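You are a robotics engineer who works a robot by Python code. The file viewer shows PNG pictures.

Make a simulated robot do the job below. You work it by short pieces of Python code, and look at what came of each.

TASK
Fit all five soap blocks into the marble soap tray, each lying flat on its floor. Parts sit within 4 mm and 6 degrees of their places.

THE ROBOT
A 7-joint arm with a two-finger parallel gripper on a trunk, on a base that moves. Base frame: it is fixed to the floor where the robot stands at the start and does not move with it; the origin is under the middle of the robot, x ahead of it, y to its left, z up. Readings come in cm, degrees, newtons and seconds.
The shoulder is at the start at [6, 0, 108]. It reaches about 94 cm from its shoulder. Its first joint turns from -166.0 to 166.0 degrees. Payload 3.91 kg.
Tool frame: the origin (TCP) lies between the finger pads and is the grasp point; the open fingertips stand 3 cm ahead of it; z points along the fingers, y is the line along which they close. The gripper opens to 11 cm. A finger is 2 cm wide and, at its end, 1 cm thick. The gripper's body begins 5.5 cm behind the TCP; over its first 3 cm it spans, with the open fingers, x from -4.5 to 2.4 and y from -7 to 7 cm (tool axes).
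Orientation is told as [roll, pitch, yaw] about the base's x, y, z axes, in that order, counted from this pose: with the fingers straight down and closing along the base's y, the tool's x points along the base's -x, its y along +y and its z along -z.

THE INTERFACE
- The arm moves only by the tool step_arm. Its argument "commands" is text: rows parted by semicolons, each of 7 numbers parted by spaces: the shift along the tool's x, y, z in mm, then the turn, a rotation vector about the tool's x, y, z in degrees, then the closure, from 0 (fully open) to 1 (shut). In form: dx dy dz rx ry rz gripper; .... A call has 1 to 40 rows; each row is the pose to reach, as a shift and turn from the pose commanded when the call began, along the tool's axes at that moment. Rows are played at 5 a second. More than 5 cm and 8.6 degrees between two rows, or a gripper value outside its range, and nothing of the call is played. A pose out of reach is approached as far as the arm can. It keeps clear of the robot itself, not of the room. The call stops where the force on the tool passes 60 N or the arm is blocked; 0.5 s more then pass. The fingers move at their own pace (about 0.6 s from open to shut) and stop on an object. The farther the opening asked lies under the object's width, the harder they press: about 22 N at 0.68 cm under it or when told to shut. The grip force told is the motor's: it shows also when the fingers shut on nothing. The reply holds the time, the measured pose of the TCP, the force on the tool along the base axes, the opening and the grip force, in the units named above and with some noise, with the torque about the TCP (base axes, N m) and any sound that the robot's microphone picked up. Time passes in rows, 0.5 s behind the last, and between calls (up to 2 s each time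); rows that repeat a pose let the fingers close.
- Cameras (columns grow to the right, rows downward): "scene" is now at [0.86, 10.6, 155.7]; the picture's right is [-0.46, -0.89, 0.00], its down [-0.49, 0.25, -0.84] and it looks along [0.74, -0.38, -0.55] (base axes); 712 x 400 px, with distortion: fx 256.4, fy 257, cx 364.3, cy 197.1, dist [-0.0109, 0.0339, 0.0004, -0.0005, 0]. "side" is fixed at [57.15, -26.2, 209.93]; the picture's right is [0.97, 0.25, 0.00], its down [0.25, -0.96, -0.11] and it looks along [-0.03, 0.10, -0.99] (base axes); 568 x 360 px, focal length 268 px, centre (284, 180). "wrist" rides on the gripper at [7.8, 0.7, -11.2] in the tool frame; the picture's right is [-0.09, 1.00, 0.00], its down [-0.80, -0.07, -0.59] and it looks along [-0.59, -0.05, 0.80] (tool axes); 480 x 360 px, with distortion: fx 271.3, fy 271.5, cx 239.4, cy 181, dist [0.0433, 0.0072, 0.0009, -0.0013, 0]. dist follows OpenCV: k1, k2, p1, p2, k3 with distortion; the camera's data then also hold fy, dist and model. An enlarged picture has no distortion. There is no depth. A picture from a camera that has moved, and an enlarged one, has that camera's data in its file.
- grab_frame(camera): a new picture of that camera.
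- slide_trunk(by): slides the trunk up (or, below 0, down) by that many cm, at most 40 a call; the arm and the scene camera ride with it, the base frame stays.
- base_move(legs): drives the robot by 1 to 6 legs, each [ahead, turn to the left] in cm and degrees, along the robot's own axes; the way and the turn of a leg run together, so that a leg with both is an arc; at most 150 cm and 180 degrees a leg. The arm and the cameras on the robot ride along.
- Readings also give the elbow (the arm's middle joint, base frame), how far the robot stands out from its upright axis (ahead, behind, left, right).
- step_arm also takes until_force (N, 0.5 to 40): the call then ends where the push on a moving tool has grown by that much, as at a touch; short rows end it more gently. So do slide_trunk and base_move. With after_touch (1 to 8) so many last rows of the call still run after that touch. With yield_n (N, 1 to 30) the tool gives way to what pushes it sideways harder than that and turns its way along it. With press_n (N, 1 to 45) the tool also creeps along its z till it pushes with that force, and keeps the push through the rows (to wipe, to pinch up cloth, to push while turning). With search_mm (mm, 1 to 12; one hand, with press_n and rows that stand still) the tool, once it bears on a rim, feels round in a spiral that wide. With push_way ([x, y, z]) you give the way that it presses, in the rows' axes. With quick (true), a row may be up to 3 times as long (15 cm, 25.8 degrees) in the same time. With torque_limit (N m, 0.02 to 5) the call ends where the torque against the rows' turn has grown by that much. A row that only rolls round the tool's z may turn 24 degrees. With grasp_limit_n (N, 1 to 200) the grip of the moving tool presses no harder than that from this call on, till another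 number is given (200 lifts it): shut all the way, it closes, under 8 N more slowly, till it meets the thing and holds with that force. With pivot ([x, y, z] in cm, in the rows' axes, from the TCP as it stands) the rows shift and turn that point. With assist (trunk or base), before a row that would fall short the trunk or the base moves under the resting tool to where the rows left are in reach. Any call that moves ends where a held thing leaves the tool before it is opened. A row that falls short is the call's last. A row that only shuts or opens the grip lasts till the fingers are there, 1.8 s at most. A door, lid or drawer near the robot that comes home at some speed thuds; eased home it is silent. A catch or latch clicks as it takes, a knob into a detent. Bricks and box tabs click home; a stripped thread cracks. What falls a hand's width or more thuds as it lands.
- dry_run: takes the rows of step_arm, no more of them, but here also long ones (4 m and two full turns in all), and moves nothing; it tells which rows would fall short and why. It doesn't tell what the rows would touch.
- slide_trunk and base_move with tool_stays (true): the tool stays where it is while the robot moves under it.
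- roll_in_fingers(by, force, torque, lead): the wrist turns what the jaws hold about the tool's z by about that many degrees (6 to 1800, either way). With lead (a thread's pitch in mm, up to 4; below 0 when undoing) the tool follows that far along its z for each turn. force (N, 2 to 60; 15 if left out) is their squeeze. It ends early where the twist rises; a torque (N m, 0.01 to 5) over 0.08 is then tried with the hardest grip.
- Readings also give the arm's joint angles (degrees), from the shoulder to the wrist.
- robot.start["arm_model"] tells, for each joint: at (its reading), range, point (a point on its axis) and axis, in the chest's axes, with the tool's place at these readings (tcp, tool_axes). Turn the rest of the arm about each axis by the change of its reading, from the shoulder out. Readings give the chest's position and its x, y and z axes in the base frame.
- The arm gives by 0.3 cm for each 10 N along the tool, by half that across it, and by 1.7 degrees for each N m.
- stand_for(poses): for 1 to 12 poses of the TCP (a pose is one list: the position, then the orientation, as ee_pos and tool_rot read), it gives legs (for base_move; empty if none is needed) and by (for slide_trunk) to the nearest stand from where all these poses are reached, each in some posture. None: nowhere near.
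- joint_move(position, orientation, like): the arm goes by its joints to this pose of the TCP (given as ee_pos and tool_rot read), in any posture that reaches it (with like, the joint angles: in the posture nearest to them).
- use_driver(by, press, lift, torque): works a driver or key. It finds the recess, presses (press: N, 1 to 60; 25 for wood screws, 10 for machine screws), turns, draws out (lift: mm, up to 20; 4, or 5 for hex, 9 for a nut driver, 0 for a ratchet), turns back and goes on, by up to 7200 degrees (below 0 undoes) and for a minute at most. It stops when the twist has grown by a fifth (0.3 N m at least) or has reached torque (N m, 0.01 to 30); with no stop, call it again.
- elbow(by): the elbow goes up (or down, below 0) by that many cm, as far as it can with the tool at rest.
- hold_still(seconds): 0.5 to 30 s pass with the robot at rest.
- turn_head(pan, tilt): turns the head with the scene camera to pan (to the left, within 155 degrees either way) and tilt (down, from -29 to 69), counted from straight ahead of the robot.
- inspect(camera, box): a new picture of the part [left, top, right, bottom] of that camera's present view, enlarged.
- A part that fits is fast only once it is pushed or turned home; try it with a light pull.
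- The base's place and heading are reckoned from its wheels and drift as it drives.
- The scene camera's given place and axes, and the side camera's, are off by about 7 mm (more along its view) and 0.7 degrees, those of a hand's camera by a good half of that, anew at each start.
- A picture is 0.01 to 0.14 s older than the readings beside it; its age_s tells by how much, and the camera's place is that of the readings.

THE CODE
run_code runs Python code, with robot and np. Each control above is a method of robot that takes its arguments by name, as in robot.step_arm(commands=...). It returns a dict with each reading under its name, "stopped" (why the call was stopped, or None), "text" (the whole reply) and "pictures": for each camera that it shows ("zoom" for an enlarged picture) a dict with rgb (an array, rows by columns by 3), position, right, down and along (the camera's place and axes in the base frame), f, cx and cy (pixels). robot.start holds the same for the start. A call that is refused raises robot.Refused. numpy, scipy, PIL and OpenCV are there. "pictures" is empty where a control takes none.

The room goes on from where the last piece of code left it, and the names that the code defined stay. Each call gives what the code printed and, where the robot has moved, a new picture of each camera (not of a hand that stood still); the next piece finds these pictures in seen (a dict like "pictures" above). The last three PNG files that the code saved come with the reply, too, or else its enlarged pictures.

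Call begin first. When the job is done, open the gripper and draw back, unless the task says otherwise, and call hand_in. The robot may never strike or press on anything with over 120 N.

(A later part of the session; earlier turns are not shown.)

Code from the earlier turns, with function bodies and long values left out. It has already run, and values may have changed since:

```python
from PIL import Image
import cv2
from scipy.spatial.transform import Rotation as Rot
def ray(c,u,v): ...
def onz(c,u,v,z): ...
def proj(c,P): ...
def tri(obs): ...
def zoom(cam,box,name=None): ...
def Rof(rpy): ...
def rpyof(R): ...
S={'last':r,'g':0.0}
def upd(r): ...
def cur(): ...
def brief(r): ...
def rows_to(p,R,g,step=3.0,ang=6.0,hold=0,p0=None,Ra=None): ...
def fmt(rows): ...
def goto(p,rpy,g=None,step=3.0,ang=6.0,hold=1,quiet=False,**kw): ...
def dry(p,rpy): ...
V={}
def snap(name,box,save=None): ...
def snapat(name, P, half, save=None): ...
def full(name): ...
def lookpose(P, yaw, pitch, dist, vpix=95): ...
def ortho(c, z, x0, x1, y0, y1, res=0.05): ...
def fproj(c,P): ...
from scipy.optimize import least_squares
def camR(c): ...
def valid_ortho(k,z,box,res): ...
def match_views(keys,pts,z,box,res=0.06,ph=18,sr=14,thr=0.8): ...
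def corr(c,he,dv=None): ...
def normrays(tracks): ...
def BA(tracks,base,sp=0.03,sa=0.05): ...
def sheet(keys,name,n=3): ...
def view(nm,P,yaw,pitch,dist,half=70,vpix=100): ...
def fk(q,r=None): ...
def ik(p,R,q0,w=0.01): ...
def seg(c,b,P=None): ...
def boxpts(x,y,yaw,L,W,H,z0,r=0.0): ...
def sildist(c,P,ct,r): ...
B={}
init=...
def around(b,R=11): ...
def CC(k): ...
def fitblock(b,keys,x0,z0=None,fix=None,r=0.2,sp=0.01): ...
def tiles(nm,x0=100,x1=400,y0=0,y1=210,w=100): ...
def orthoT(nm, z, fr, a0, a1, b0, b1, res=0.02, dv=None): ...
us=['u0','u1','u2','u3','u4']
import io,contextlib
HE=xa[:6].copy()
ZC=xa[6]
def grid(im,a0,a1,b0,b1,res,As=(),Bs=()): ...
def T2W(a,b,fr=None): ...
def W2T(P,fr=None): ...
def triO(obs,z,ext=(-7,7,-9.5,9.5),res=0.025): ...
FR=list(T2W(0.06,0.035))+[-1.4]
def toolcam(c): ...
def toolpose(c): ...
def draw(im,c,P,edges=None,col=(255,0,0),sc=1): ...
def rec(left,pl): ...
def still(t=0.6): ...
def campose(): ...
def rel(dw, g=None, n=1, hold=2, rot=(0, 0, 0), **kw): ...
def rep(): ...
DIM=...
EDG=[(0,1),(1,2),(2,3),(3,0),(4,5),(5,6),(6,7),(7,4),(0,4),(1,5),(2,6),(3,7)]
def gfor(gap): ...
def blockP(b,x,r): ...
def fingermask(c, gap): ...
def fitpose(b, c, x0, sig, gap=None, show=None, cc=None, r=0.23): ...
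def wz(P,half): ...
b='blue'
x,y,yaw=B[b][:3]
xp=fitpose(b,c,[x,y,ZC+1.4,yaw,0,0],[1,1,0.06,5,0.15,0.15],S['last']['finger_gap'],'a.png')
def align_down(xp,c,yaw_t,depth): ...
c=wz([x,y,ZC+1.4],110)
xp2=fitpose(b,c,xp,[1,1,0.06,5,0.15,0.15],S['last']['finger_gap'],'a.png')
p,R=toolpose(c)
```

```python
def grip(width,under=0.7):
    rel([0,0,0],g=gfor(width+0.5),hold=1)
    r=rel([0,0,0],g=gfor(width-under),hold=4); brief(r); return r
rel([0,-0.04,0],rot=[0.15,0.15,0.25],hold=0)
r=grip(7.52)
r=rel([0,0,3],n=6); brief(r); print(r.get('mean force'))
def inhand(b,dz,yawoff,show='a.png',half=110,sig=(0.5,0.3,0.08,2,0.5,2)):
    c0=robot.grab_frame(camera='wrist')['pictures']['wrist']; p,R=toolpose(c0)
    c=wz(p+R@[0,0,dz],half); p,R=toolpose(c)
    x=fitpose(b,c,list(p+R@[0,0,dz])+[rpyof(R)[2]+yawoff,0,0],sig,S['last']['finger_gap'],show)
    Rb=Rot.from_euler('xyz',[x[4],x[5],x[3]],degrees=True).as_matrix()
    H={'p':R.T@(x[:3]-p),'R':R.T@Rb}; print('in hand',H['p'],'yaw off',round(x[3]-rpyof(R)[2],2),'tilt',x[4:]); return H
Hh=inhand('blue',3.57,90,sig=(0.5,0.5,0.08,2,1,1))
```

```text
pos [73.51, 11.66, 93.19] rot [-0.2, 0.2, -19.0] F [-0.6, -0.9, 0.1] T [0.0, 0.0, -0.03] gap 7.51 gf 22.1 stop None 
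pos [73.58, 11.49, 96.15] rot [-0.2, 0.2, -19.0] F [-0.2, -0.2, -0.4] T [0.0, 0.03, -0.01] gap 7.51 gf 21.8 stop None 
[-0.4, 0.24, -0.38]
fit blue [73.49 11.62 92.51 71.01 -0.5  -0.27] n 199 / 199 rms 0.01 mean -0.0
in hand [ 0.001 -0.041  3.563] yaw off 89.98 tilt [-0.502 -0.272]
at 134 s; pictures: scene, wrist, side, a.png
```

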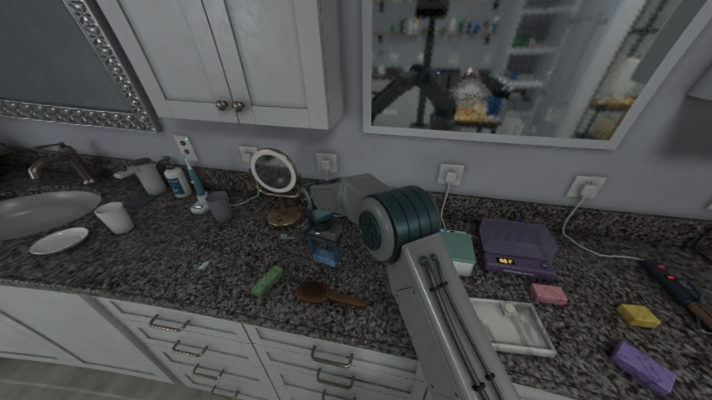

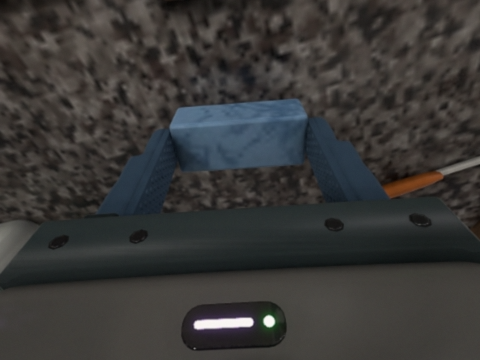

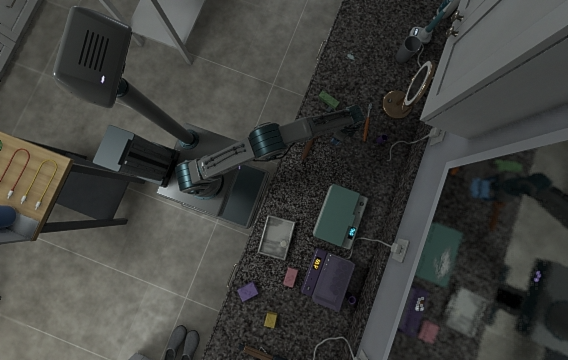

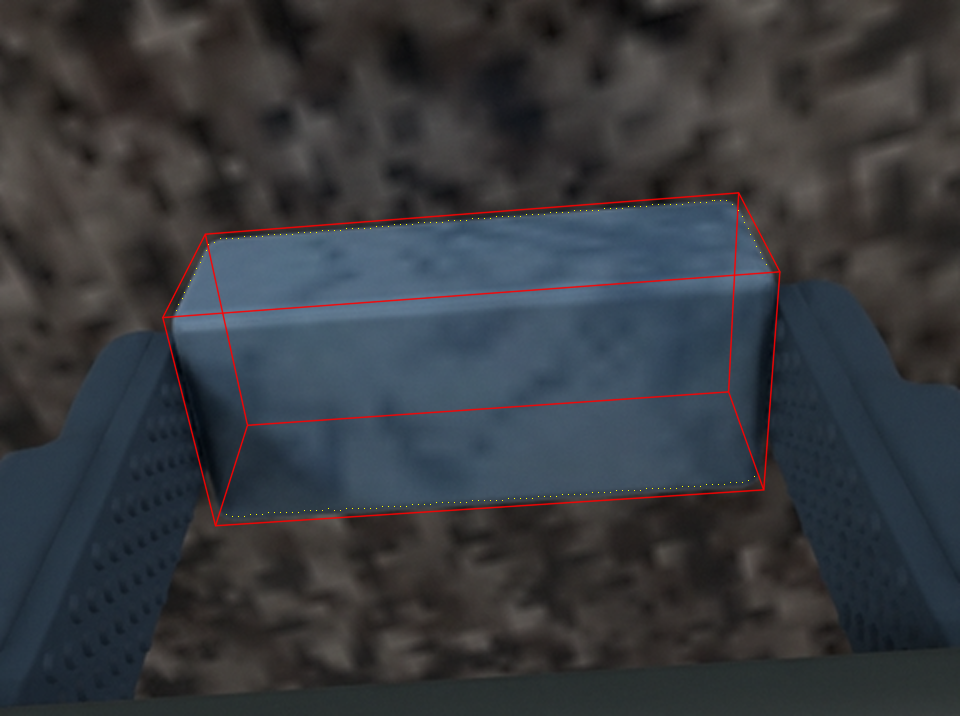

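```python
from scipy.ndimage import map_coordinates
TD=[12.5,16.9,2.62]; TR=0.15
def trayP(fr,td=None,r=TR): 
    td=TD if td is None else td
    return boxpts(fr[0],fr[1],fr[2],td[0],td[1],td[2],ZC,r)
def tray_edges(cc,fr,mask=None,rng=0.3,td=None):
    P=trayP(fr,td); uv=fproj(cc,P); dep=(P-cc['position'])@cc['along']
    idx=cv2.convexHull(uv.astype(np.float32),returnPoints=False)[:,0]; cen=uv.mean(0)
    g=cv2.GaussianBlur(cv2.cvtColor(cc['rgb'],cv2.COLOR_RGB2GRAY).astype(np.float32),(0,0),0.7); H,W=g.shape; out=[]
    for i,j in zip(idx,np.roll(idx,-1)):
        e=uv[j]-uv[i]; Ln=np.linalg.norm(e)
        if Ln<30: continue
        n=np.array([e[1],-e[0]])/Ln; n*=np.sign(n@(uv[i]-cen)); t_=e/Ln
        for t in np.arange(6,Ln-6,4)/Ln:
            de=1/((1-t)/dep[i]+t/dep[j]); k=cc['f']/de; q=uv[i]+e*t+n*TR*k
            s=np.arange(-rng*k,rng*k+0.01,0.25); Q=q+s[:,None]*n
            if Q[:,0].min()<3 or Q[:,1].min()<3 or Q[:,0].max()>W-4 or Q[:,1].max()>H-4: continue
            if mask is not None and mask[Q[:,1].astype(int),Q[:,0].astype(int)].any(): continue
            pr=np.mean([map_coordinates(g,[Q[:,1]+o*t_[1],Q[:,0]+o*t_[0]],order=1) for o in(-2,0,2)],0)
            gr=-(np.log(pr[4:]+5)-np.log(pr[:-4]+5)); m=gr.argmax()
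            if gr[m]>0.12 and 0<m<len(gr)-1: out.append(Q[m+2])
    return np.array(out).reshape(-1,2)
def wax_edges(cc,fr,mask=None,rng=0.2):
    C=np.r_[T2W(WAX[0],WAX[1],fr),WAX[2]]; th=np.radians(np.arange(0,360,8)); out=[]
    lab=cv2.cvtColor(cv2.GaussianBlur(cc['rgb'],(0,0),0.7),cv2.COLOR_RGB2GRAY).astype(np.float32); H,W=lab.shape
    for t in th:
        rs=np.arange(WAX[3]-rng,WAX[3]+rng,0.005); Q=fproj(cc,C+rs[:,None]*[np.cos(t),np.sin(t),0])
        if Q[:,0].min()<3 or Q[:,1].min()<3 or Q[:,0].max()>W-4 or Q[:,1].max()>H-4: continue
        if mask is not None and mask[Q[:,1].astype(int),Q[:,0].astype(int)].any(): continue
        pr=map_coordinates(lab,[Q[:,1],Q[:,0]],order=1); ref=np.median(pr[:12]); w=np.where(pr<0.8*ref)[0]
        if len(w) and w[0]>12: out.append(Q[w[0]])
    return np.array(out).reshape(-1,2)
WAX=[3.86,-1.67,91.12,1.27]
def waxres(cc,fr,pts,wax=None):
    wax=WAX if wax is None else wax
    if not len(pts): return np.zeros(0)
    d=((pts[:,:1]-cc['cx'])/cc['f'])*cc['right']+((pts[:,1:]-cc['cy'])/cc['f'])*cc['down']+cc['along']
    P=cc['position']+d*((wax[2]-cc['position'][2])/d[:,2])[:,None]
    return np.linalg.norm(P[:,:2]-T2W(wax[0],wax[1],fr),axis=1)-wax[3]
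def sd0(c,P,ct,r): # silhouette distance for sub-pixel edge points
    return sildist(c,P,ct,r)-0.5*np.mean((P-c['position'])@c['along'])/c['f'] if len(ct) else np.zeros(0)
ks=us+['t2','tv0','tv2','tv3','tv4']
x=np.r_[FR,TD,WAX]
for it in range(2):
    data=[(CC(k),tray_edges(CC(k),x[:3],fingermask(V[k],11),0.25,x[3:6]),wax_edges(CC(k),x[:3])) for k in ks]
    f=lambda x: np.concatenate([np.r_[sd0(c,trayP(x[:3],x[3:6]),e,TR),waxres(c,x[:3],w,x[6:])] for c,e,w in data])/0.02
    s=least_squares(f,x,loss='cauchy'); x=s.x; print(x,np.median(np.abs(s.fun))*0.02,[(len(e),len(w)) for c,e,w in data])
FR=list(x[:3]); TD=list(x[3:6]); WAX=list(x[6:])
for nm,obs in [('floorFL',[('u0',42,55)])]: pass
FR0=[57.15,-39.2,-1.3]
for nm,(a,bb) in {'FL':(5.48,7.65),'FR':(5.42,-7.6),'cNR':(2.25,-3.25),'cNL':(2.255,0.0)}.items(): print(nm,W2T(T2W(a,bb,FR0)))
goto([70,8,104],[0,0,-15],quiet=True)
goto([58,-20,104],[0,0,-1.4],quiet=True)
r=goto(list(T2W(3.85,3.81))+[98],[0,0,FR[2]],step=2.5,hold=3)
```

```text
[ 57.214 -39.149  -1.419  12.646  17.028   2.474   3.805  -1.652  91.123
   1.256] 0.01143023505861709 [(168, 37), (259, 38), (289, 45), (176, 38), (206, 45), (274, 45), (230, 45), (217, 45), (283, 45), (231, 45)]
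[ 57.214 -39.149  -1.416  12.647  17.03    2.472   3.806  -1.652  91.122
   1.255] 0.011798655470384306 [(169, 37), (253, 38), (288, 45), (177, 39), (206, 45), (275, 45), (229, 45), (218, 45), (277, 45), (231, 45)]
FL [5.401 7.609]
FR [ 5.372 -7.641]
cNR [ 2.194 -3.298]
cNL [ 2.192 -0.048]
pos [61.26, -35.74, 97.77] rot [0.2, -0.1, -1.0] F [-0.4, -0.2, -1.0] T [0.01, 0.01, 0.0] gap 7.51 gf 21.6 stop None
at 140 s; pictures: scene, wrist, side
```

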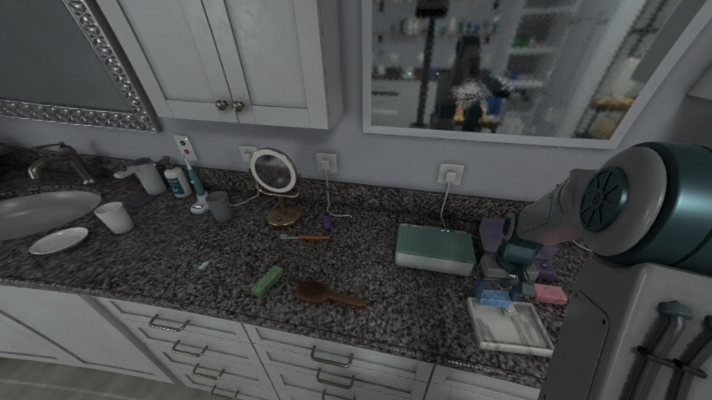

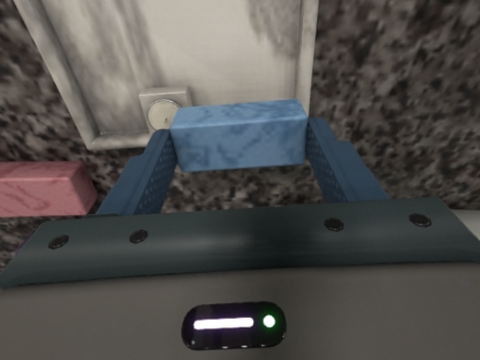

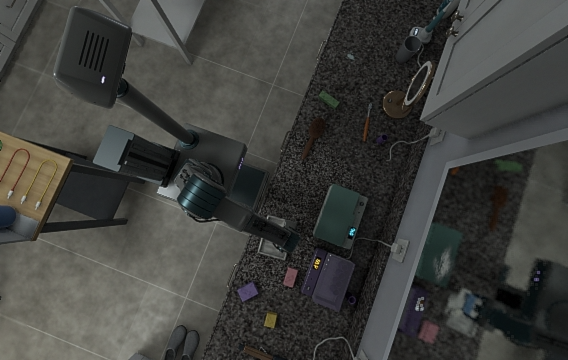

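```python
def big(x0=0,x1=480,y0=0,y1=220,w=170,sc=2.8):
    h=w*3/4; f=271.3*sc; W=int((x1-x0)*sc); H=int((y1-y0)*sc); cx=(239.4-x0)*sc; cy=(181-y0)*sc
    acc=np.zeros((H,W,3)); wt=np.zeros((H,W)); U,Vv=np.meshgrid(np.arange(W),np.arange(H)); t0=None
    for v in np.linspace(y0,y1-h,int(np.ceil((y1-y0)/(h*0.9)))):
        for u in np.linspace(x0,x1-w,int(np.ceil((x1-x0)/(w*0.9)))):
            t=zoom('wrist',[u,v,u+w,v+h]); t0=t0 or t
            uu=((U-cx)/f*t['f']+t['cx']).astype(np.float32); vv=((Vv-cy)/f*t['f']+t['cy']).astype(np.float32); Ht,Wt=t['rgb'].shape[:2]
            ww=np.clip(np.minimum(np.minimum(uu,Wt-1-uu),np.minimum(vv,Ht-1-vv)),0,30)
            acc+=cv2.remap(t['rgb'],uu,vv,cv2.INTER_LINEAR)*ww[...,None]; wt+=ww
    c={k:t0[k] for k in('position','right','down','along')}; c.update(f=f,cx=cx,cy=cy,rgb=(acc/np.maximum(wt,1e-6)[...,None]).astype(np.uint8)); c['void']=(wt<1).astype(np.uint8)
    return c
ZF=89.3
def colmask(c):
    lab=cv2.cvtColor(cv2.GaussianBlur(c['rgb'],(0,0),1.5).astype(np.float32)/255,cv2.COLOR_RGB2LAB)
    m=(np.hypot(lab[...,1],lab[...,2])>14).astype(np.uint8)
    return cv2.morphologyEx(m,cv2.MORPH_OPEN,np.ones((5,5),np.uint8))
def loctray(c,gap,fr=None,usewax=True):
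    fr=np.array(FR if fr is None else fr,float); cc=corr(c,HE)
    mask=cv2.dilate(fingermask(c,gap)|colmask(c)|c.get('void',0),np.ones((9,9),np.uint8))
    x=np.r_[fr,0,0,0]
    def camx(x):
        d=dict(cc); d['position']=cc['position']-[0,0,x[3]]; Rn=Rot.from_rotvec([x[4],x[5],0],degrees=True).as_matrix()@camR(cc); d['right'],d['down'],d['along']=Rn.T; return d
    for rng in (0.45,0.2,0.12):
        e=tray_edges(camx(x),x[:3],mask,rng); w=wax_edges(camx(x),x[:3],mask) if (usewax and rng<0.3) else np.zeros((0,2))
        f=lambda x: np.r_[sd0(camx(x),trayP(x[:3]),e,TR)/0.02/2,waxres(camx(x),x[:3],w)/0.02/1.5,(x[:3]-fr)/[0.5,0.5,2],x[3]/0.06,x[4:]/0.06]
        s=least_squares(f,x,loss='cauchy'); x=s.x
    cov=np.linalg.inv(s.jac.T@s.jac)
    print('tray',x,'n',len(e),len(w),'med',round(np.median(np.abs(s.fun[:len(e)]))*0.04,3),'sd',np.sqrt(np.diag(cov))[:4])
    return x[:3],camx(x),np.vstack([e,w])
def traylines(fr):
    L=[]
    def rect(a0,a1,b0,b1,z): return np.array([np.r_[T2W(a,b,fr),z] for a,b in[(a0,b0),(a1,b0),(a1,b1),(a0,b1)]])
    return [rect(-5.475,5.475,-7.665,7.665,90.55),rect(2.19,5.475,-3.29,-0.01,90.66)]
def look(b,dz,yawoff,show='a.png',sig=(0.3,0.3,0.06,1,1,1),placed=()):
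    c=big(); gap=S['last']['finger_gap']
    fr,cc,pts=loctray(c,gap)
    Rt=camR(cc)@camR(toolcam(c)).T; pt=cc['position']-Rt@toolcam(c)['position']
    im=c['rgb'].copy(); out={'fr':fr,'cc':cc,'tool':np.r_[W2T(pt,fr),rpyof(Rt)[2]-fr[2],rpyof(Rt)[:2]],'c':c}
    print('tool in tray',out['tool'])
    if b:
        x=fitpose(b,c,list(pt+Rt@[0,0,dz])+[rpyof(Rt)[2]+yawoff,0,0],sig,gap,cc=cc)
        out['blk']=np.r_[W2T(x[:3],fr),x[3]-fr[2],x[4:]]; print('block in tray',out['blk'],'bottom z',round(x[2]-1.4,2),'in hand',Rt.T@(x[:3]-pt))
        draw(im,cc,blockP(b,x,0),EDG)
    for bb in placed:
        x0=np.r_[T2W(*PL[bb][:2],fr),ZF+1.4,PL[bb][2]+fr[2],0,0]
        try:
            x=fitpose2(bb,c,cc,x0,gap,b,fr); out[bb]=np.r_[W2T(x[:3],fr),x[3]-fr[2],x[4:]]; print(' ',bb,'in tray',out[bb]); draw(im,cc,blockP(bb,x,0)[4:],EDG[:4],(255,255,0))
        except Exception as ex: print(bb,'no fit',ex)
    for P in traylines(fr): draw(im,cc,P,EDG[:4],(0,255,0))
    for u,v in pts: im[int(v),int(u)]=(255,255,0)
    Image.fromarray(im).save(show); return out
o=look('blue',3.57,90)
```

```text
tray [ 57.233 -39.151  -1.511  -0.028   0.018  -0.004] n 206 21 med 0.006 sd [0.023 0.025 0.07  0.012]
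tool in tray [ 3.784  3.528 97.92   0.475  0.122 -0.241]
fit blue [ 61.16 -35.75  94.33  88.77  -0.92  -0.06] n 254 / 254 rms 0.007 mean -0.001
block in tray [ 3.834  3.508 94.334 90.285 -0.922 -0.064] bottom z 92.93 in hand [-0.034 -0.029  3.586]
at 140 s; pictures: a.png
```

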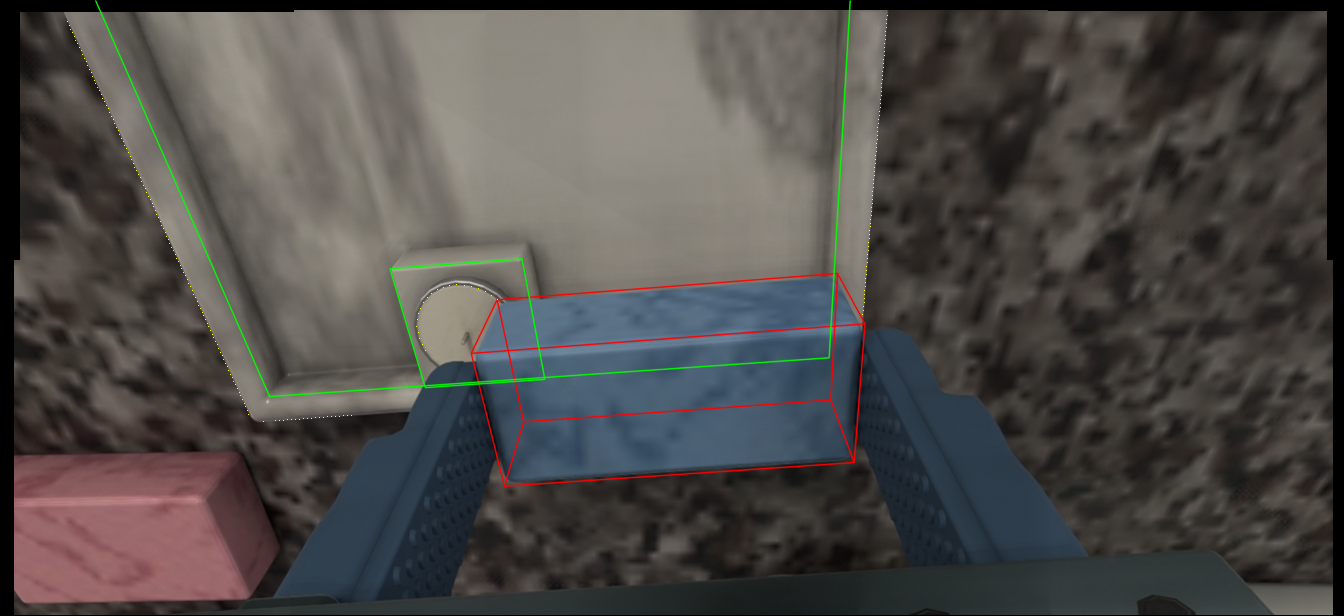

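```python
def tvec(da,db,dz=0,fr=None):
    fr=FR if fr is None else fr; return np.r_[T2W(da,db,[0,0,fr[2]]),dz]
def adjust(o,a,bb,yaw,zbot,level=True,**kw):
    k=o['blk']; d=tvec(a-k[0],bb-k[1],0,o['fr']); dz=zbot-(k[2]-1.4)
    rot=[-o['tool'][4],-o['tool'][5],0] if level else [0,0,0]
    rot=Rot.from_euler('z',o['tool'][3]+o['fr'][2],degrees=True).apply(rot); rot[2]=yaw-k[3]
    r=rel(d,rot=rot,n=max(1,int(np.linalg.norm(d)/0.5)),hold=1)
    if abs(dz)>0.02: r=rel([0,0,dz],n=int(np.ceil(abs(dz)/0.25)),hold=2,until_force=3)
    brief(r); return r
adjust(o,3.78,3.83,90,91.1)
o=look('blue',3.57,90)
```

```text
pos [61.3, -35.37, 96.0] rot [0.1, 0.4, -1.7] F [-0.2, -0.6, -0.8] T [-0.01, 0.03, 0.01] gap 7.51 gf 21.6 stop None 
tray [ 57.228 -39.02   -1.598  -0.123  -0.002  -0.114] n 198 21 med 0.005 sd [0.049 0.02  0.084 0.015]
tool in tray [ 3.848  3.955 96.113  0.002  0.142  0.351]
fit blue [ 61.2  -35.2   92.53  88.14  -0.5    0.1 ] n 255 / 255 rms 0.007 mean -0.0
block in tray [ 3.86   3.93  92.534 89.739 -0.497  0.099] bottom z 91.13 in hand [-0.034 -0.034  3.579]
at 142 s; pictures: scene, wrist, side, a.png
```

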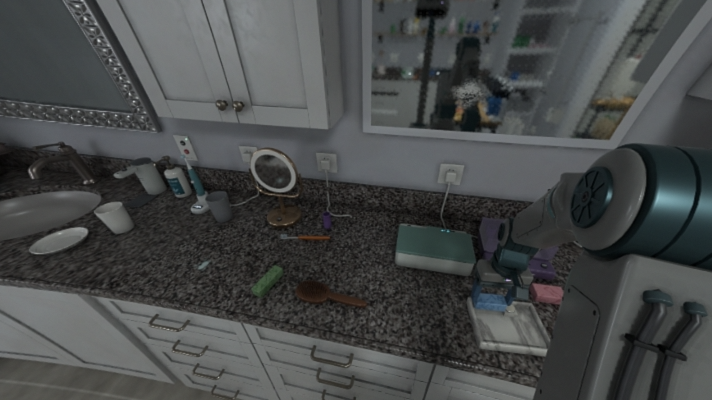

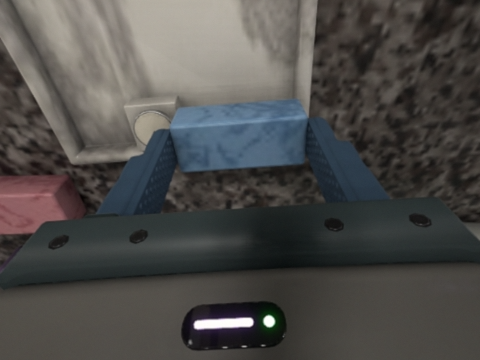

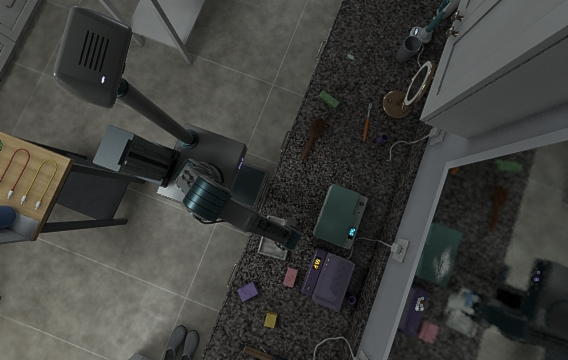

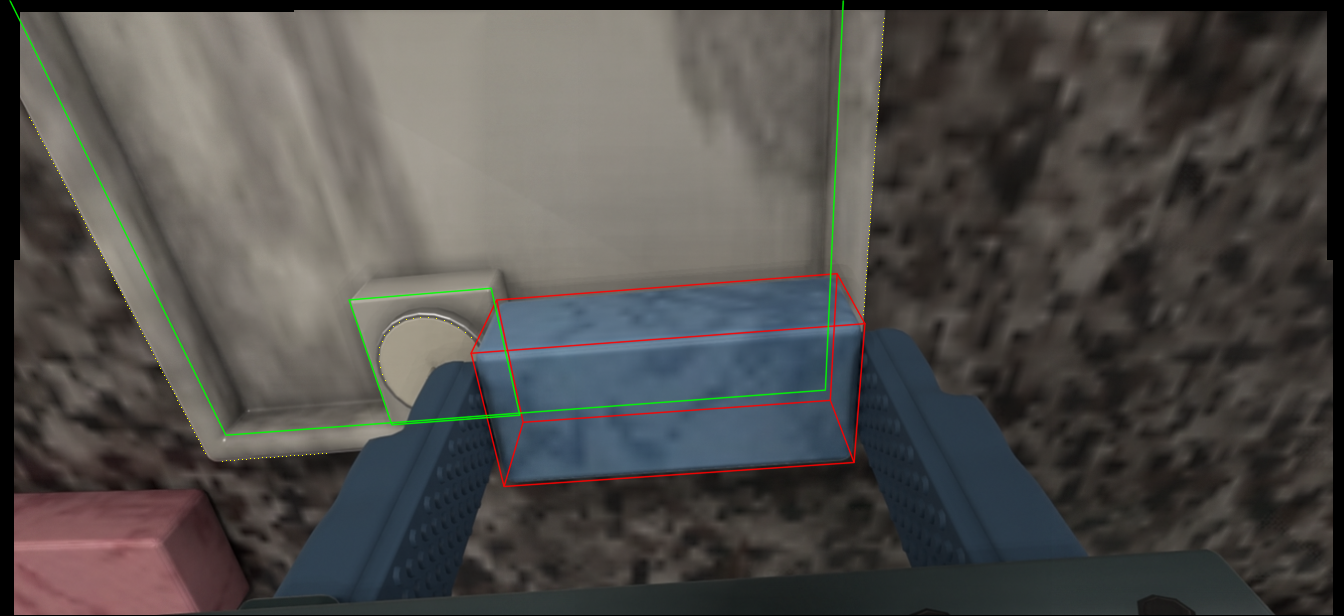

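```python
def qlook(*a,**k):
    buf=io.StringIO()
    with contextlib.redirect_stdout(buf): o=look(*a,**k)
    return o
def show(o,t=''): print(t,'blk',o.get('blk'),'tool',o['tool'],'fr',o['fr'])
for d,rot in [((0,0,0),(0,0,0)),((0,-0.1,0),(0,0,0)),((-0.08,0,0),(0,0,0)),((0,0,0),(0,0,0.25)),((0,0,0),(0,-0.2,0)),((0,0,0),(0,0,0))]:
    rel(tvec(*d),rot=rot,hold=2); o=qlook('blue',3.57,90); show(o,str((d,rot)))
```

```text
((0, 0, 0), (0, 0, 0)) blk [ 3.875  3.922 92.547 89.768 -0.69  -0.022] tool [ 3.87   3.949 96.117 -0.013  0.137  0.363] fr [ 57.215 -39.015  -1.581]
((0, -0.1, 0), (0, 0, 0)) blk [ 3.904  3.828 92.487 89.699 -0.552  0.211] tool [ 3.896  3.861 96.063 -0.053 -0.012  0.369] fr [ 57.146 -39.135  -1.491]
((-0.08, 0, 0), (0, 0, 0)) blk [ 3.796  3.827 92.547 89.775 -0.652  0.07 ] tool [ 3.784  3.858 96.119 -0.03   0.016  0.283] fr [ 57.212 -39.21   -1.528]
((0, 0, 0), (0, 0, 0.25)) blk [ 3.812  3.834 92.502 90.257 -0.543  0.067] tool [ 3.803  3.865 96.079  0.459  0.057  0.38 ] fr [ 57.21  -39.231  -1.533]
((0, 0, 0), (0, -0.2, 0)) blk [ 3.813  3.837 92.506 90.234 -0.623  0.103] tool [ 3.805  3.865 96.08   0.458  0.057  0.379] fr [ 57.209 -39.232  -1.53 ]
((0, 0, 0), (0, 0, 0)) blk [ 3.811  3.836 92.506 90.247 -0.631  0.072] tool [ 3.804  3.866 96.08   0.464  0.056  0.38 ] fr [ 57.209 -39.232  -1.535]
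at 147 s; pictures: scene, wrist, side, a.png
```

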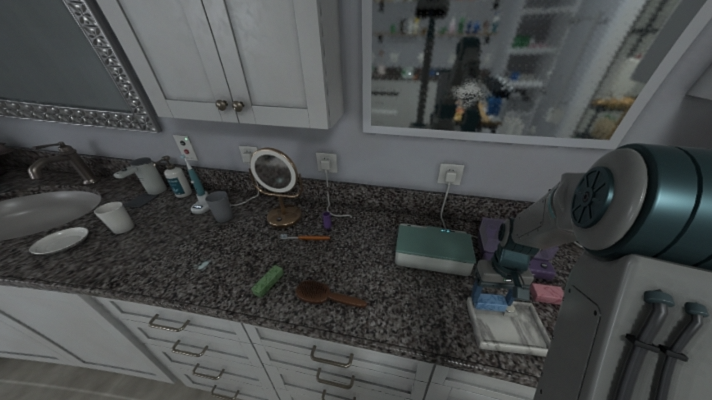

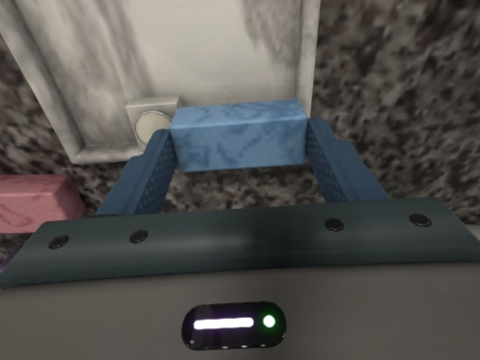

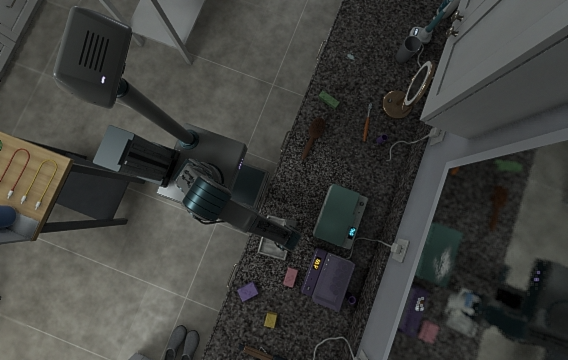

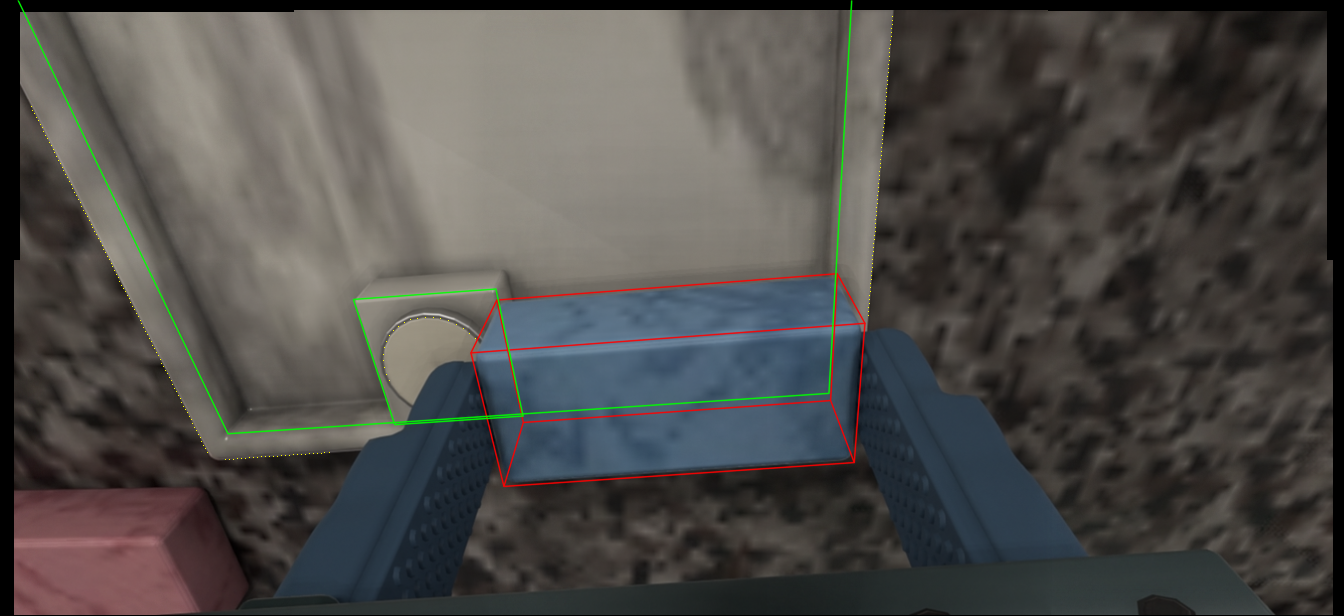

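```python
def down(dz,f=3,step=0.06):
    r=rel([0,0,-dz],n=min(38,int(np.ceil(dz/step))),hold=0,until_force=f); brief(r)
    r2=still(0.6); print('mean F',r2.get('mean force'),'T',r2['torque']); return r
print(still(1).get('mean force'))
down(1.0); o=qlook('blue',3.57,90); show(o)
```

```text
[0.15, -0.18, -0.92]
pos [61.11, -35.42, 95.49] rot [0.0, 0.5, -1.1] F [-0.9, -0.9, -0.6] T [0.0, -0.02, -0.03] gap 7.51 gf 21.9 stop stopped in row 11: the force on the tool changed by as much as was asked; the commanded pose now lies on the row's line, as far along as the tool got 
mean F [-0.11, -0.12, -0.81] T [-0.01, 0.0, 0.0]
 blk [ 3.743  3.815 91.975 90.217 -0.591  0.166] tool [ 3.737  3.847 95.548  0.45   0.001  0.381] fr [ 57.257 -39.198  -1.542]
at 151 s; pictures: scene, wrist, side, a.png
```

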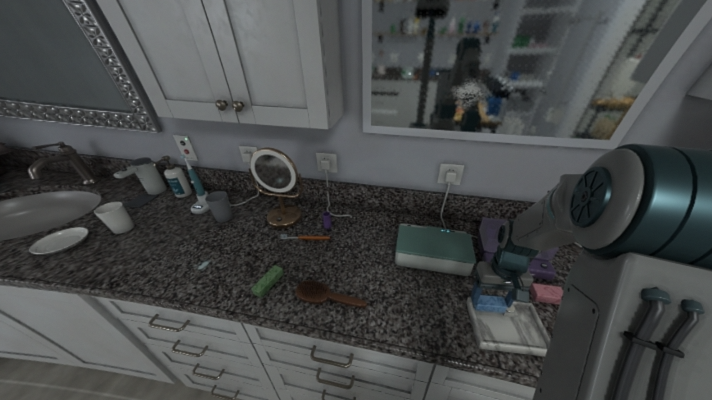

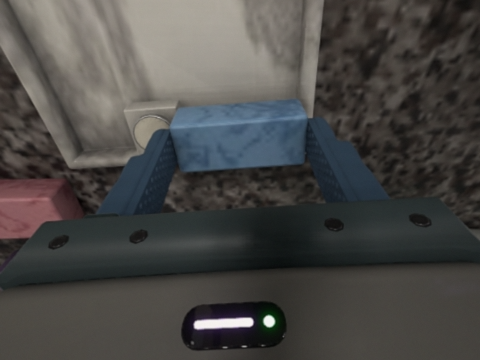

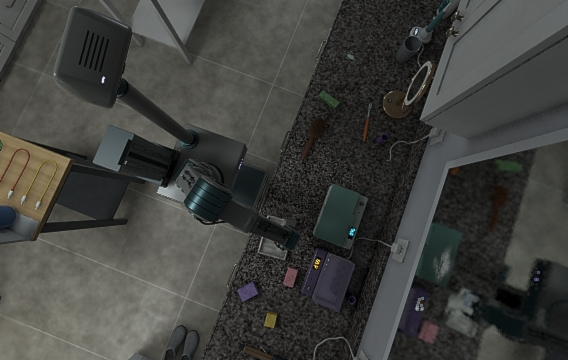

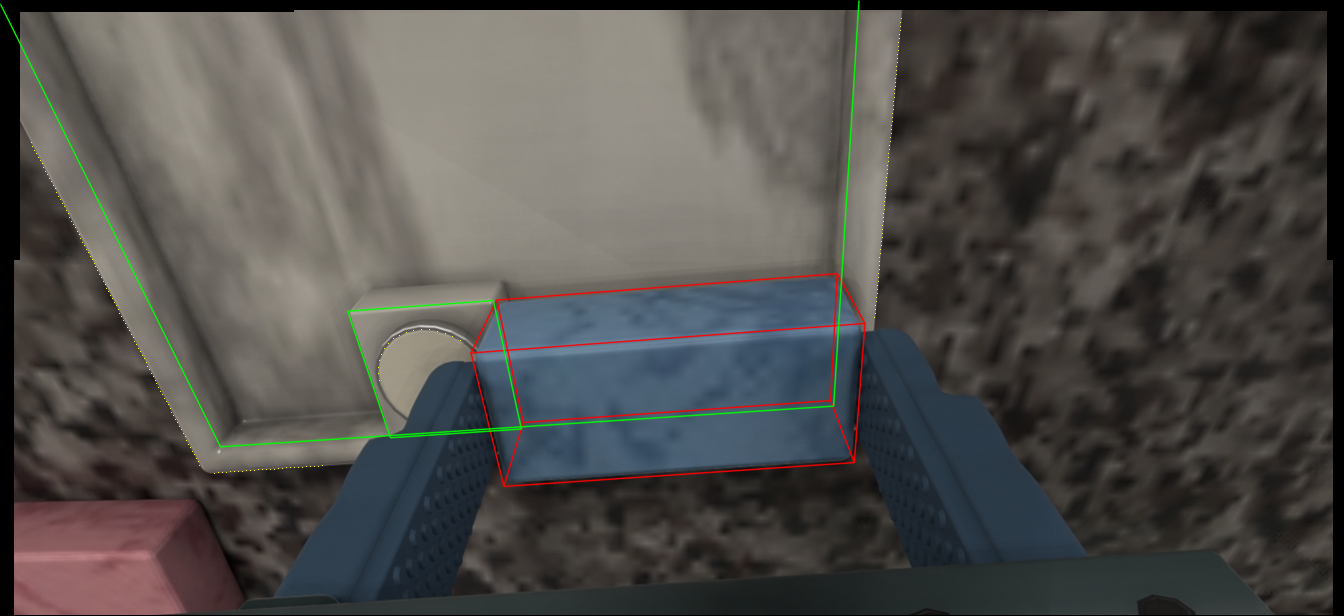

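```python
def ft(n=3):
    Fs=[];Ts=[]
    for i in range(n):
        r=still(0.5); Fs.append(r['mean force']); Ts.append(r['torque'])
    return np.mean(Fs,0),np.mean(Ts,0)
F0,T0=ft(4); print(F0,T0)
for i in range(5):
    rel([0,0,-0.05],hold=1); F,T=ft(); print(i,S['last']['ee_pos'],F-F0,T-T0)
    if np.linalg.norm(F-F0)>3: break
o=qlook('blue',3.57,90); show(o)
```

```text
[ 0.022  0.01  -0.713] [-0.018  0.005 -0.01 ]
0 [61.11, -35.42, 95.5] [0.041 0.097 0.179] [ 0.048 -0.002  0.   ]
1 [61.04, -35.42, 95.36] [0.084 0.017 0.113] [ 0.034 -0.012  0.007]
2 [61.19, -35.55, 95.41] [ 0.234 -0.043 -0.121] [ 0.031 -0.022  0.007]
3 [61.2, -35.54, 95.37] [-0.272 -0.077 -0.117] [ 0.024 -0.005  0.007]
4 [61.13, -35.51, 95.16] [0.001 0.197 0.139] [0.021 0.015 0.023]
 blk [ 3.79   3.826 91.702 90.276 -0.619 -0.059] tool [ 3.782  3.853 95.275  0.467  0.088  0.371] fr [ 57.115 -39.23   -1.648]
at 163 s; pictures: scene, wrist, side, a.png
```

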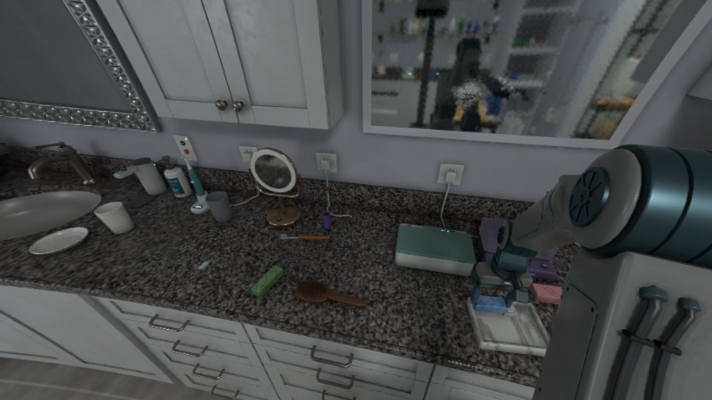

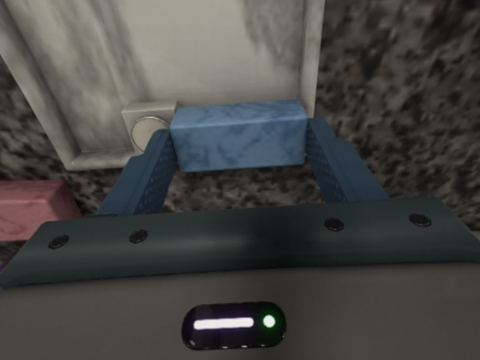

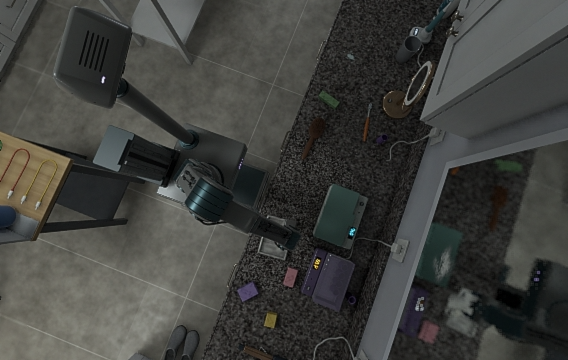

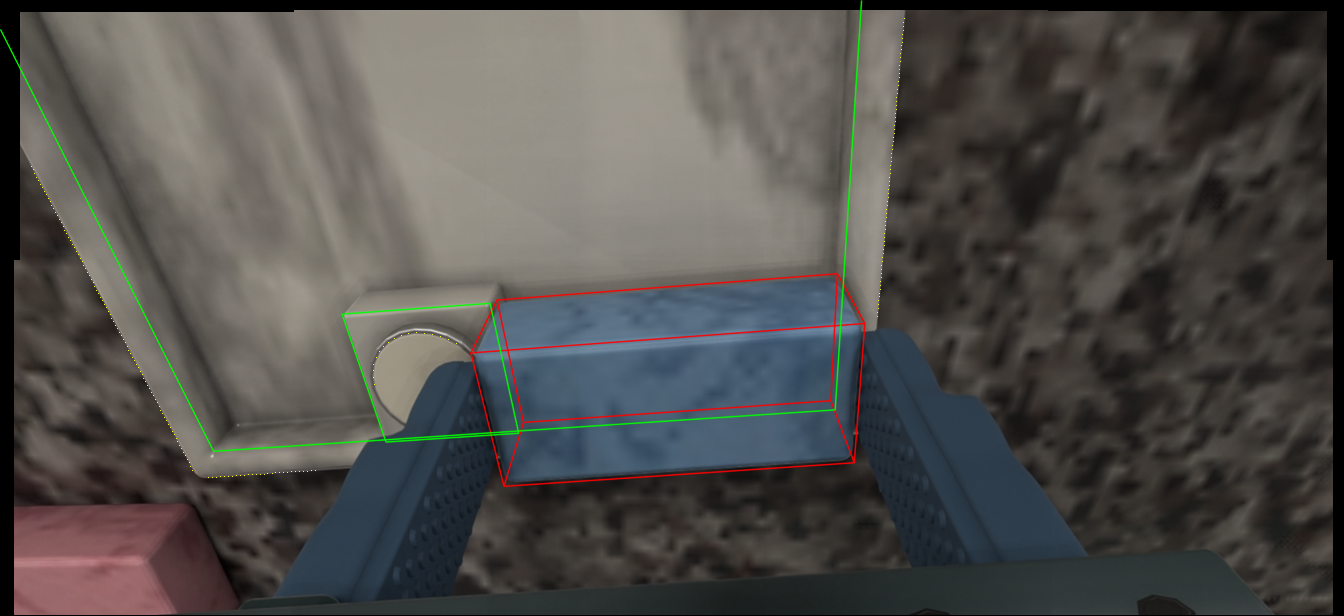

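```python
down(1.15,f=3,step=0.05); o=qlook('blue',3.57,90); show(o)
```

```text
pos [61.0, -35.46, 94.32] rot [-0.1, 0.5, -1.1] F [0.0, 0.6, 0.5] T [-0.03, -0.02, 0.03] gap 7.51 gf 21.5 stop stopped in row 21: the force on the tool changed by as much as was asked; the commanded pose now lies on the row's line, as far along as the tool got 
mean F [0.12, -0.17, 0.41] T [-0.05, -0.02, 0.0]
 blk [ 3.737  3.834 90.726 90.155 -0.859  0.595] tool [ 3.716  3.89  94.313  0.493 -0.286  0.396] fr [ 57.221 -39.173  -1.688]
at 168 s; pictures: scene, wrist, side, a.png
```

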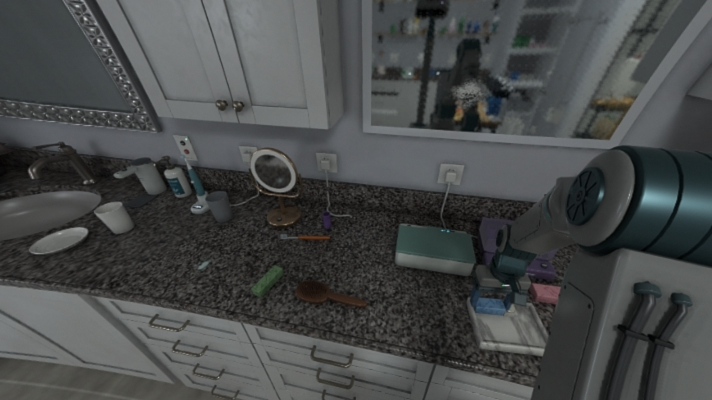

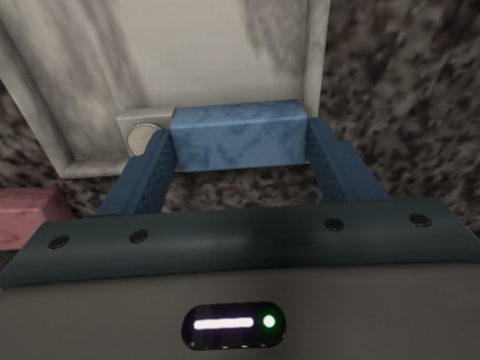

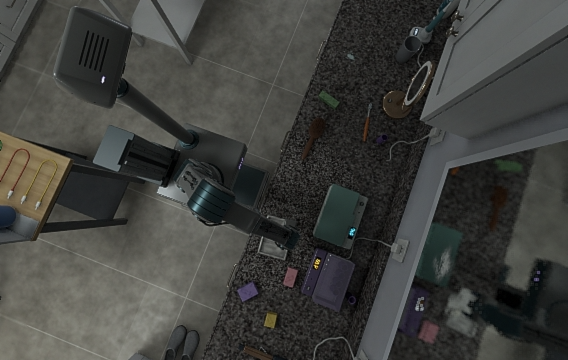

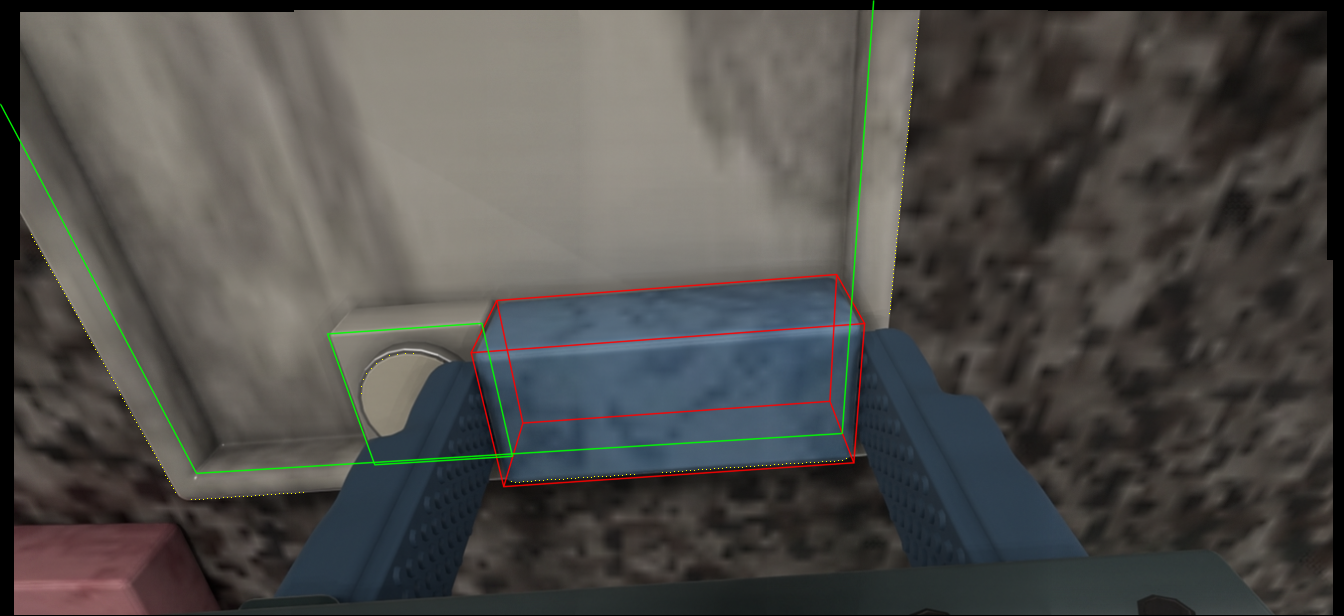

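```python
def feel(da,db,maxd=0.35,step=0.04,thr=1.0):
    F0,_=ft(2); u=tvec(da,db); tot=0
    while tot<maxd-1e-6:
        rel(u*step,hold=1); tot+=step; F,T=ft(1); f=-(F-F0)@u
        print('  %.2f f=%.2f'%(tot,f),F-F0)
        if f>thr: return True
    return False
rel([0,0,0.08],hold=1)
print(feel(1,0))
```

```text
0.04 f=-0.22 [0.225 0.13  0.485]
  0.08 f=0.80 [-0.805 -0.1   -0.075]
  0.12 f=1.27 [-1.275 -0.13   0.155]
True
at 173 s; pictures: scene, wrist, side
```

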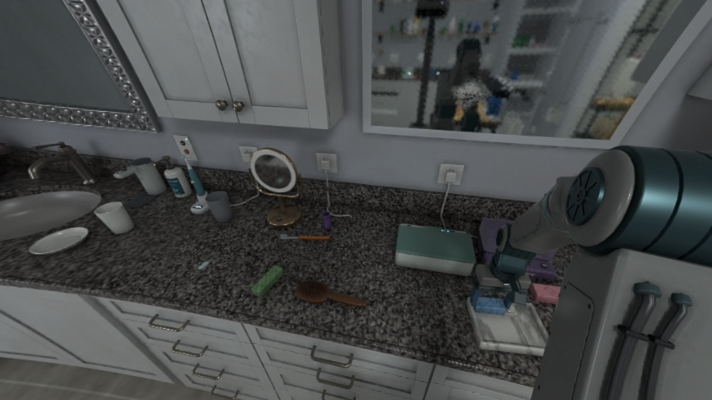

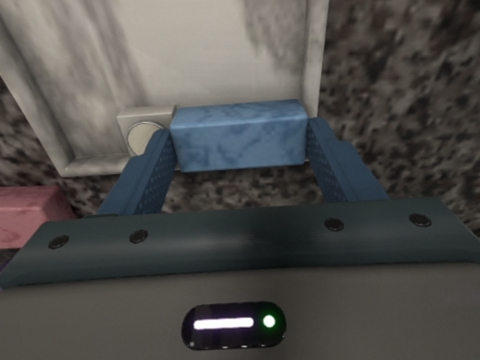

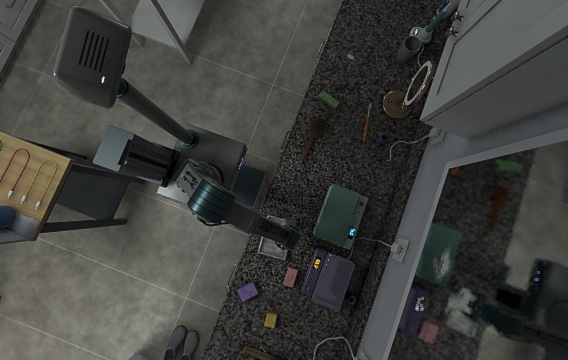

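```python
rel([0,0,-0.06],hold=1)
r=rel([0,0,0],g=gfor(8.0),hold=3); brief(r)
r=rel([0,0,3],n=8,hold=0); brief(r)
PL={'blue':[3.86,3.83,90]}
def hullmask(cc,P,shape):
    m=np.zeros(shape[:2],np.uint8); cv2.fillConvexPoly(m,cv2.convexHull(np.round(fproj(cc,P)).astype(np.int32)),1); return m
def fitpose2(bb,c,cc,x0,gap,held,fr,heldP=None):
    ct,m=seg(c,bb,x0[:3]+[0,0,1.4]); r=0.23
    fm=fingermask(c,gap)|c.get('void',0)
    if heldP is not None: fm=fm|hullmask(cc,heldP,fm.shape)
    fm=cv2.dilate(fm,np.ones((9,9),np.uint8)); ct=ct[fm[ct[:,1].astype(int),ct[:,0].astype(int)]==0]
    # keep only outline points that belong to the top face's rim
    def top(x): return blockP(bb,x,r)[4:]
    x=x0.copy(); sig=np.array([0.3,0.3,0.03,2,0.05,0.05])
    for lim in (0.3,0.1,0.05):
        k=(np.abs(sildist(cc,top(x),ct,r))<lim)&(np.abs(sildist(cc,top(x),ct,r)-sildist(cc,blockP(bb,x,r),ct,r))<0.01); cu=ct[k]
        s=least_squares(lambda x: np.r_[sildist(cc,top(x),cu,r)/0.02/np.sqrt(len(cu)/40),(x-x0)/sig],x,loss='cauchy'); x=s.x
    print('   n',len(cu),'sd',np.sqrt(np.diag(np.linalg.inv(s.jac.T@s.jac)))[:4])
    return x
def loctray(c,gap,fr=None,usewax=True,extra=()):
    fr=np.array(FR if fr is None else fr,float); cc=corr(c,HE)
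    mask=fingermask(c,gap)|colmask(c)|c.get('void',0)
    for P in extra: mask=mask|hullmask(cc,P,mask.shape)
    mask=cv2.dilate(mask,np.ones((9,9),np.uint8))
    x=np.r_[fr,0,0,0]
    def camx(x):
        d=dict(cc); d['position']=cc['position']-[0,0,x[3]]; Rn=Rot.from_rotvec([x[4],x[5],0],degrees=True).as_matrix()@camR(cc); d['right'],d['down'],d['along']=Rn.T; return d
    for rng in (0.45,0.2,0.12):
        e=tray_edges(camx(x),x[:3],mask,rng); w=wax_edges(camx(x),x[:3],mask) if (usewax and rng<0.3) else np.zeros((0,2))
        f=lambda x: np.r_[sd0(camx(x),trayP(x[:3]),e,TR)/0.02/2,waxres(camx(x),x[:3],w)/0.02/1.5,(x[:3]-fr)/[0.5,0.5,2],x[3]/0.06,x[4:]/0.06]
        s=least_squares(f,x,loss='cauchy'); x=s.x
    cov=np.linalg.inv(s.jac.T@s.jac)
    print('tray',x,'n',len(e),len(w),'med',round(np.median(np.abs(s.fun[:len(e)]))*0.04,3),'sd',np.sqrt(np.diag(cov))[:4])
    return x[:3],camx(x),np.vstack([e,w])
def look(b,dz=0,yawoff=0,show='a.png',sig=(0.3,0.3,0.06,1,1,1),placed=(),off=(0,0)):
    c=big(); gap=S['last']['finger_gap']; p,R=toolpose(c)
    extra=[blockP(bb,np.r_[T2W(*PL[bb][:2]),ZF+1.4,PL[bb][2]+FR[2],0,0],0) for bb in PL]
    if b: extra.append(blockP(b,np.r_[p+R@[off[0],off[1],dz],rpyof(R)[2]+yawoff,0,0],0))
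    fr,cc,pts=loctray(c,gap,extra=extra)
    Rt=camR(cc)@camR(toolcam(c)).T; pt=cc['position']-Rt@toolcam(c)['position']
    im=c['rgb'].copy(); out={'fr':fr,'cc':cc,'tool':np.r_[W2T(pt,fr),rpyof(Rt)[2]-fr[2],rpyof(Rt)[:2]],'c':c}
    print('tool in tray',out['tool']); heldP=None
    if b:
        x=fitpose(b,c,list(pt+Rt@[off[0],off[1],dz])+[rpyof(Rt)[2]+yawoff,0,0],sig,gap,cc=cc)
        out['blk']=np.r_[W2T(x[:3],fr),x[3]-fr[2],x[4:]]; print('block in tray',out['blk'],'bottom z',round(x[2]-1.4,2),'in hand',Rt.T@(x[:3]-pt))
        heldP=blockP(b,x,0); draw(im,cc,heldP,EDG)
    for bb in placed:
        x0=np.r_[T2W(*PL[bb][:2],fr),ZF+1.4,PL[bb][2]+fr[2],0,0]
        try:
            x=fitpose2(bb,c,cc,x0,gap,b,fr,heldP); out[bb]=np.r_[W2T(x[:3],fr),x[3]-fr[2],x[4:]]; print(' ',bb,'in tray',out[bb]); draw(im,cc,blockP(bb,x,0)[4:],EDG[:4],(255,255,0))
        except Exception as ex: print(bb,'no fit',ex)
    for P in traylines(fr): draw(im,cc,P,EDG[:4],(0,255,0))
    for u,v in pts: im[int(v),int(u)]=(255,255,0)
    Image.fromarray(im).save(show); return out
def overview(placed,P=None,dist=27):
    p,R=lookpose(list(T2W(0,0))+[91] if P is None else P,FR[2],20,dist,100)
    S['g']=0; goto(p,R,hold=3,quiet=True)
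    o=look(None,placed=placed); Image.fromarray(o['c']['rgb'][:,300:1050]).resize((1500,1232),Image.BICUBIC).save('b.png'); return o
rel([0,0,6],n=3,hold=0)
o=overview(['blue'])
```

```text
pos [61.26, -35.41, 94.34] rot [0.1, 0.3, -1.1] F [0.4, 0.4, -0.3] T [0.04, 0.02, 0.01] gap 7.99 gf 0.1 stop None 
pos [61.36, -35.5, 97.36] rot [0.1, 0.2, -1.3] F [-0.2, -0.6, 0.4] T [-0.03, -0.01, 0.01] gap 7.99 gf 0.1 stop None 
tray [ 57.122 -39.238  -1.419  -0.102  -0.01    0.002] n 394 45 med 0.007 sd [0.029 0.029 0.028 0.008]
tool in tray [  3.533  -0.407 104.722   0.036  -0.366  19.94 ]
   n 131 sd [0.009 0.008 0.037 0.128]
  blue in tray [ 3.864  3.823 90.73  90.155 -0.    -0.002]
at 179 s; pictures: scene, wrist, side, a.png, b.png
```

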